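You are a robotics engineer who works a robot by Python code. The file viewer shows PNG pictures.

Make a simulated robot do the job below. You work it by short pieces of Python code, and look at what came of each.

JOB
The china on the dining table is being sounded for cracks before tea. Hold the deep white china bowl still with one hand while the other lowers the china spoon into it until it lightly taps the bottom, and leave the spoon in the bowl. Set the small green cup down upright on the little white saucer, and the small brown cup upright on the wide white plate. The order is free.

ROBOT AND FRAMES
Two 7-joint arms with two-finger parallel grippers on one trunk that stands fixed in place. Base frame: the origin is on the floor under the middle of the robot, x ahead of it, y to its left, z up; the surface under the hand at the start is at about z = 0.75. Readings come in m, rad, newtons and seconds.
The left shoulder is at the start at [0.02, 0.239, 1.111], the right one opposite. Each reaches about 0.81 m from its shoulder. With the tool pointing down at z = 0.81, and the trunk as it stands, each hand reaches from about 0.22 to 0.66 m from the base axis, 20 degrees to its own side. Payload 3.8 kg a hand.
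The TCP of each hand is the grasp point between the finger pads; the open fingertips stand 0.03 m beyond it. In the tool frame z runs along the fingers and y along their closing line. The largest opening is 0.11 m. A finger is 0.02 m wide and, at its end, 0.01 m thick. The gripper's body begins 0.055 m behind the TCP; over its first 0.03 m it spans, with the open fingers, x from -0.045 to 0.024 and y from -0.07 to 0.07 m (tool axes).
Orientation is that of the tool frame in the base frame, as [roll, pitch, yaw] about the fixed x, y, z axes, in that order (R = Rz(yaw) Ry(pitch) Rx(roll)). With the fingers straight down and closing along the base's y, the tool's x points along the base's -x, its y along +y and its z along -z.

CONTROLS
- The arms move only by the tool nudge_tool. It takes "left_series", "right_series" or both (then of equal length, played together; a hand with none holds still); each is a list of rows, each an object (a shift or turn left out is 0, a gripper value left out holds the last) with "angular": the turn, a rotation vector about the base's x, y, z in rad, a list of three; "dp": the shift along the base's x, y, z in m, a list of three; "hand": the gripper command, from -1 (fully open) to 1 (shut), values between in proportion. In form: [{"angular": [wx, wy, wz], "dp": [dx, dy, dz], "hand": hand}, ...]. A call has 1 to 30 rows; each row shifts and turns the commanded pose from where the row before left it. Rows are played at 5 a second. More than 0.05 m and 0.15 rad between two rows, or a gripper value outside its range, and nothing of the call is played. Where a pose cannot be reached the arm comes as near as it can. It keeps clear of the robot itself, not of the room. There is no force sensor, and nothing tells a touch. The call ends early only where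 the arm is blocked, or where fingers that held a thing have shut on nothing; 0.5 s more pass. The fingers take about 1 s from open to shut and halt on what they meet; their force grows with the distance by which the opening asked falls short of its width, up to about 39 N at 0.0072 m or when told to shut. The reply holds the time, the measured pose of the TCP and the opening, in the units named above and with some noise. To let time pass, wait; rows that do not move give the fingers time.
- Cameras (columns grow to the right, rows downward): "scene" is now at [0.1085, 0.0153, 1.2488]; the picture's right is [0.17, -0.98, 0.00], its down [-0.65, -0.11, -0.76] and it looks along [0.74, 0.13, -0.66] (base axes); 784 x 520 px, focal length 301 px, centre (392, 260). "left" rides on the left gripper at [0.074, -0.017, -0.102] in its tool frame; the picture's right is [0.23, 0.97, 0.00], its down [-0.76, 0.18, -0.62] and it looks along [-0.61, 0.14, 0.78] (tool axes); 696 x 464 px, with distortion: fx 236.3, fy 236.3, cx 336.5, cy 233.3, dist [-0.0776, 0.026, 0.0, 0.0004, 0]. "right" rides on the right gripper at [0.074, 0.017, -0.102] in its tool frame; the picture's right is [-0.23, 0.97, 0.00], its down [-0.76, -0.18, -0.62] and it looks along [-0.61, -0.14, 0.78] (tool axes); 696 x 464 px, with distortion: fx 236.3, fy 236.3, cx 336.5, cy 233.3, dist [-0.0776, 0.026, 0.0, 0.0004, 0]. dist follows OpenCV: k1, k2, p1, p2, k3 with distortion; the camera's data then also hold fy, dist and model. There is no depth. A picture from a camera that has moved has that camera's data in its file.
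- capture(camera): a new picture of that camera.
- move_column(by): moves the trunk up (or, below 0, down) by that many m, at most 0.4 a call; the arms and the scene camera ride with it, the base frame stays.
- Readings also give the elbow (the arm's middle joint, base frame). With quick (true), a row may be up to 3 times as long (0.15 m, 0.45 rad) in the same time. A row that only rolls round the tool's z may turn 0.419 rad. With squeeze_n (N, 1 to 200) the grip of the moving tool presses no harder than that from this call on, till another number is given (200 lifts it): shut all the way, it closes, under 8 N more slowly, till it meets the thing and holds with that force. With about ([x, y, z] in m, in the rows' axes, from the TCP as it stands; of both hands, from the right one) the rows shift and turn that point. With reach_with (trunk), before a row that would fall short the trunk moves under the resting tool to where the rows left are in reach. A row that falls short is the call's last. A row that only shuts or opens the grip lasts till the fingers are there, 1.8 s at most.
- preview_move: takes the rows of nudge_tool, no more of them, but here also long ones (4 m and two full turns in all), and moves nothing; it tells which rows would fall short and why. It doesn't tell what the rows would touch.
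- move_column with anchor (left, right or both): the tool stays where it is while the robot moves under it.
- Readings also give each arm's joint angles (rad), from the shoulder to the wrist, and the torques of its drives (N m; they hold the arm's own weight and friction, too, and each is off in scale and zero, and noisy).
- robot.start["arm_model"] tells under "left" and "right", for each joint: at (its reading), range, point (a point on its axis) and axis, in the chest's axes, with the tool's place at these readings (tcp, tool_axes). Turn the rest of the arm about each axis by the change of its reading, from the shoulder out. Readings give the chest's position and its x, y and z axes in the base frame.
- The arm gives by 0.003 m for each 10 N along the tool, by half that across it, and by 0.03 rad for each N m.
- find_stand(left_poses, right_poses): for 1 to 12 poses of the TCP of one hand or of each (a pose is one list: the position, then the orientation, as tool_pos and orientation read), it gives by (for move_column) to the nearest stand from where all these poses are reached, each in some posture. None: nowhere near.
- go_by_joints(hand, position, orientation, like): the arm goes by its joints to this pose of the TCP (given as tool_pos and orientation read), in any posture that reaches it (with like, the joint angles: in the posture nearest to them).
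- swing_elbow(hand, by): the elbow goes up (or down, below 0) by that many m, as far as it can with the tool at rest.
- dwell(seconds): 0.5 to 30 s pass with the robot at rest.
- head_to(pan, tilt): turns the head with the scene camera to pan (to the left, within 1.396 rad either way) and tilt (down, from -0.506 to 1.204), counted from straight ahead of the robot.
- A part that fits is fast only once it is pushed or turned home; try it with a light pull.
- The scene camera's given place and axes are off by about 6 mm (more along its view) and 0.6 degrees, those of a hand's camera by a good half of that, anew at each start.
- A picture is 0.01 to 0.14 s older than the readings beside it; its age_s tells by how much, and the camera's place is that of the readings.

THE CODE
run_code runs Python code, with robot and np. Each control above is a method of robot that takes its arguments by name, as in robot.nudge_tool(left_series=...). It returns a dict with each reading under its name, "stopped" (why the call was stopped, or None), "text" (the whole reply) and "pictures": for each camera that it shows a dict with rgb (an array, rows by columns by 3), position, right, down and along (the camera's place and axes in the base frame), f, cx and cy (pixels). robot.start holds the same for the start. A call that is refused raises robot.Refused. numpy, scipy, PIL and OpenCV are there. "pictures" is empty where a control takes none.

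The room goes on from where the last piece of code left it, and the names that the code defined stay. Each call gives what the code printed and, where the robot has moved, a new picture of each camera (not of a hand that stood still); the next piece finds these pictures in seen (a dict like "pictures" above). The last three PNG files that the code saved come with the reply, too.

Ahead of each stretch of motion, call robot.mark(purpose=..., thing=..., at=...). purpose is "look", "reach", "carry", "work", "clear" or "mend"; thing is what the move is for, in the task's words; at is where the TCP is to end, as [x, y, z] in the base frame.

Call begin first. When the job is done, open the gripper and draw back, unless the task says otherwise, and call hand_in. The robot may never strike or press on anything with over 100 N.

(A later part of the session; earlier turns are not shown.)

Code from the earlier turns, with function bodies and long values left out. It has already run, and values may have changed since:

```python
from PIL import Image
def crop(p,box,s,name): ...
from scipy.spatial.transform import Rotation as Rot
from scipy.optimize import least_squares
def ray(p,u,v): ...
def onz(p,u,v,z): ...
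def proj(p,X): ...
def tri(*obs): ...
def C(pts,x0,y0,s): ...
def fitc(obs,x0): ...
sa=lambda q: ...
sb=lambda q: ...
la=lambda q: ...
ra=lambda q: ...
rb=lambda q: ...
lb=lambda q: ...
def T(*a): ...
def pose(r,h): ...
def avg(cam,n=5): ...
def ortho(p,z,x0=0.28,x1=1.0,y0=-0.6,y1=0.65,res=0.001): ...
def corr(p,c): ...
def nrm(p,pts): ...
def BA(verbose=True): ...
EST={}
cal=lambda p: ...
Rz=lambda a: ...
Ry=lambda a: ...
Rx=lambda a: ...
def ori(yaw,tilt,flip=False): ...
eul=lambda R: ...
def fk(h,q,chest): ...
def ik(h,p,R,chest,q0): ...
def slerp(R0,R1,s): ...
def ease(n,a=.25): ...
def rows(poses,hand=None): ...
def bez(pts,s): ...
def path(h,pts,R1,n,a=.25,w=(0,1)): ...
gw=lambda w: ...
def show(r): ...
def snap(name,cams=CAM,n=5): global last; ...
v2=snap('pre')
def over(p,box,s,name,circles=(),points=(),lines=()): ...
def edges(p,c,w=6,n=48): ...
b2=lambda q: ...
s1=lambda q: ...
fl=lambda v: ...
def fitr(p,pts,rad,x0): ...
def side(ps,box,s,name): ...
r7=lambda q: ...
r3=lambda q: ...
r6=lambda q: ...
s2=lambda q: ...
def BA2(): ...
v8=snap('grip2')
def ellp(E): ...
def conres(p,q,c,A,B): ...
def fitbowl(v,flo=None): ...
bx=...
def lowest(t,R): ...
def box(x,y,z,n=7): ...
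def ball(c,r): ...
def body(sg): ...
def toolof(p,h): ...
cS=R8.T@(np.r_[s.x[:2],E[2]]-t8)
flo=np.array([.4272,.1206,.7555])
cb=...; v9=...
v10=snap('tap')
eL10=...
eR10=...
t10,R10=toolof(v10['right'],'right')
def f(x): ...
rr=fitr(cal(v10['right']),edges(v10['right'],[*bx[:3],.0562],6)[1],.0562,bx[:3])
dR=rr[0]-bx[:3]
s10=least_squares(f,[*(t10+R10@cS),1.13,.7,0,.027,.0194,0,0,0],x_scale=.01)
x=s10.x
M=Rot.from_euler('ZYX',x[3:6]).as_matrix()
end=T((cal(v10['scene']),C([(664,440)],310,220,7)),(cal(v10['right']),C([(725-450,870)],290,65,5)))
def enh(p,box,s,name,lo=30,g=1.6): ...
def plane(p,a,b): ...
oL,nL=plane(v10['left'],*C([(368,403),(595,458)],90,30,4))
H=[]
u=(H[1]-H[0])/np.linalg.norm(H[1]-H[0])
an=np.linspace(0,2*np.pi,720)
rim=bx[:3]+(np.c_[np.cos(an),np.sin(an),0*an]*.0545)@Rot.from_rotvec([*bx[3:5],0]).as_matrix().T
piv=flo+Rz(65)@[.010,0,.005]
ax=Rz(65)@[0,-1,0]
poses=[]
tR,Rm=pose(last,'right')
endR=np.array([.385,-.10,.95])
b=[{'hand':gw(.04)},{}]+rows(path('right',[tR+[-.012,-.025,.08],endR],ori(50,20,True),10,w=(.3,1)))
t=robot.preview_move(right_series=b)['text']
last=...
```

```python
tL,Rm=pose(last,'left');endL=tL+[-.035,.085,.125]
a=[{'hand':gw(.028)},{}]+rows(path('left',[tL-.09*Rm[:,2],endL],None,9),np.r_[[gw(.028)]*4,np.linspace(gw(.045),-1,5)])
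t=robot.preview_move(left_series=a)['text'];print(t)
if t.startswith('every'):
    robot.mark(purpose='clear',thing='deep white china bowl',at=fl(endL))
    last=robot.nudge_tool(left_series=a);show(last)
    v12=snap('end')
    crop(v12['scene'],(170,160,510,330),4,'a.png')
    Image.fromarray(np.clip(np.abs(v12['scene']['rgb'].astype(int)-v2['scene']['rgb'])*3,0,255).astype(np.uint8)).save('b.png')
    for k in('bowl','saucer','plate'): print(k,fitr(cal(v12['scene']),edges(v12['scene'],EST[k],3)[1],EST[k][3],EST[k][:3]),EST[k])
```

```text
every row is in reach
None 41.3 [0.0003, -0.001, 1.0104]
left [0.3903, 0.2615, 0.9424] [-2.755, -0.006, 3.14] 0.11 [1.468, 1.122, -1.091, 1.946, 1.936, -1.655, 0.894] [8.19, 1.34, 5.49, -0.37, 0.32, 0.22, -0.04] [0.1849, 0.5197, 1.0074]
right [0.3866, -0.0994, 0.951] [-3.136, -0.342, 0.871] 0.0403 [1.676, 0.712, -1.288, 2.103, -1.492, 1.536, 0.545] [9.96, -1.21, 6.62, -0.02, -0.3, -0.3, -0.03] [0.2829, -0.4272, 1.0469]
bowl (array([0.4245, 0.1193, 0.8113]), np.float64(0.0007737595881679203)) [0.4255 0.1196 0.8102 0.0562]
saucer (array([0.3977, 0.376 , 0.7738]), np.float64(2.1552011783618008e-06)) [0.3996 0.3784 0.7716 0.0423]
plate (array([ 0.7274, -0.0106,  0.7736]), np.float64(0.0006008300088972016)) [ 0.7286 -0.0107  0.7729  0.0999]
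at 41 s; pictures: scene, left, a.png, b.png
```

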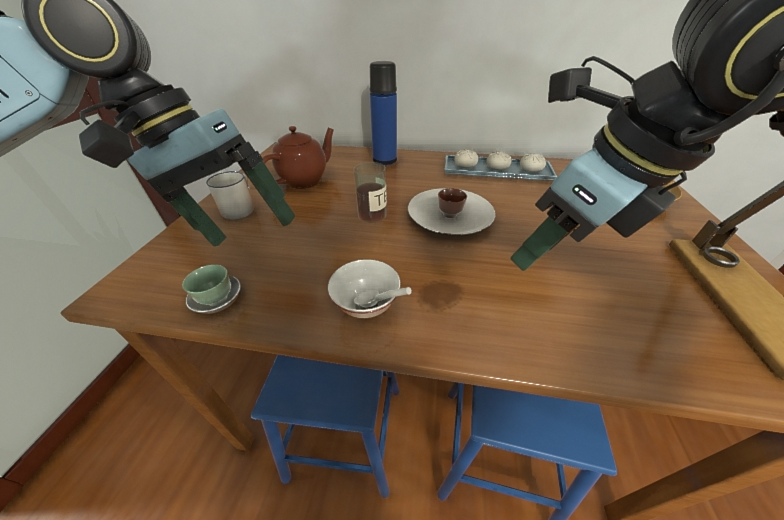

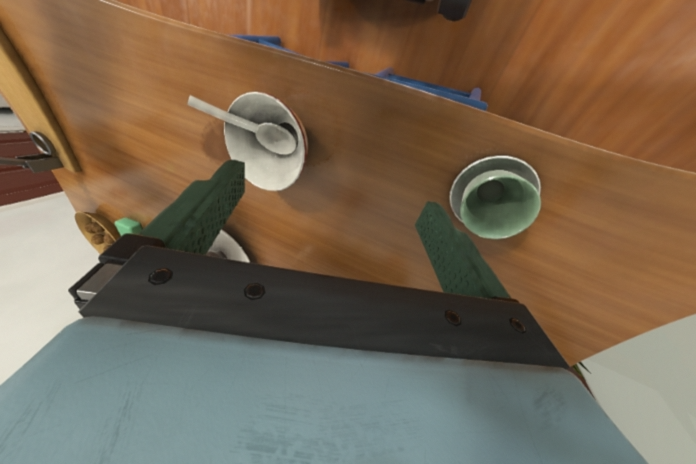

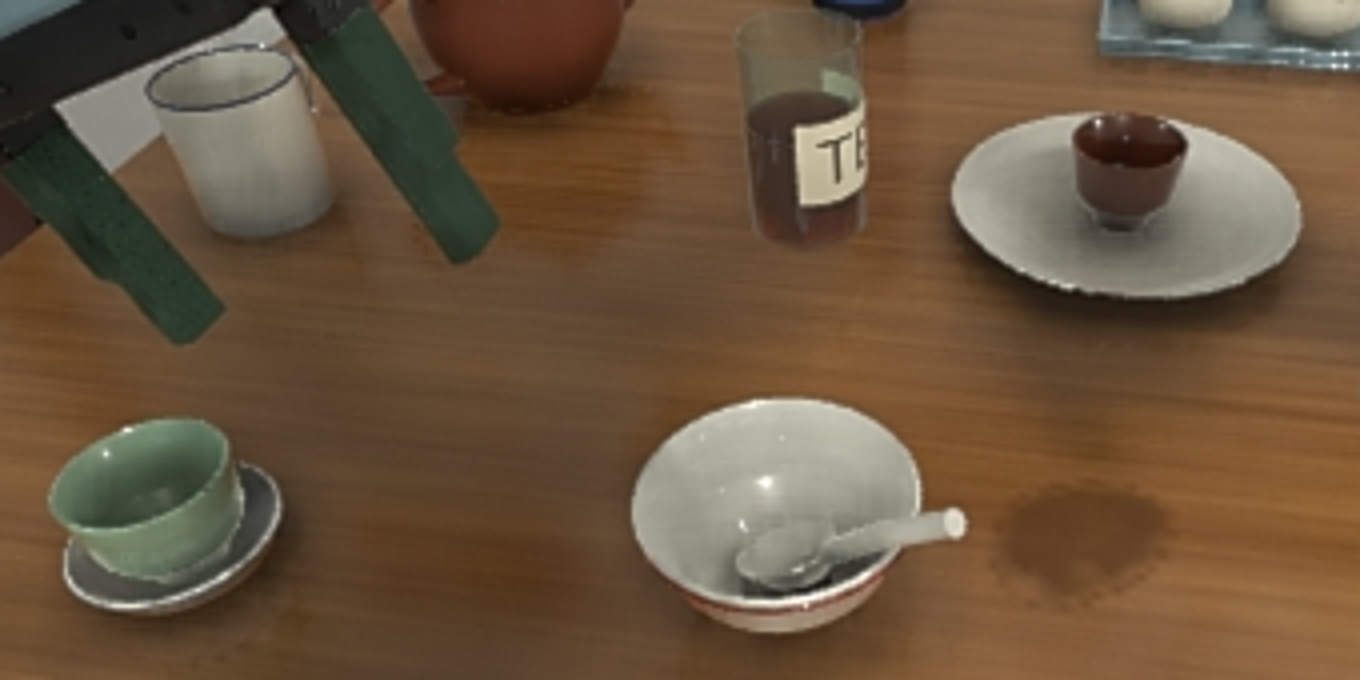

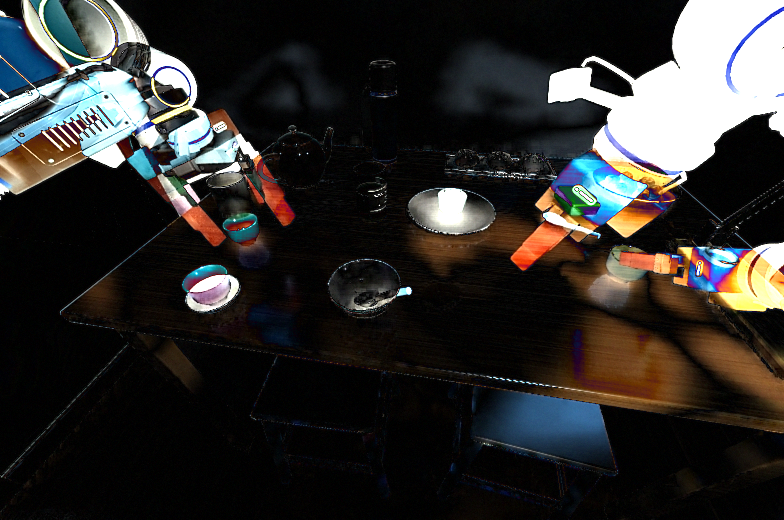

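Request:
hand_in()

```text
Handed in.
```

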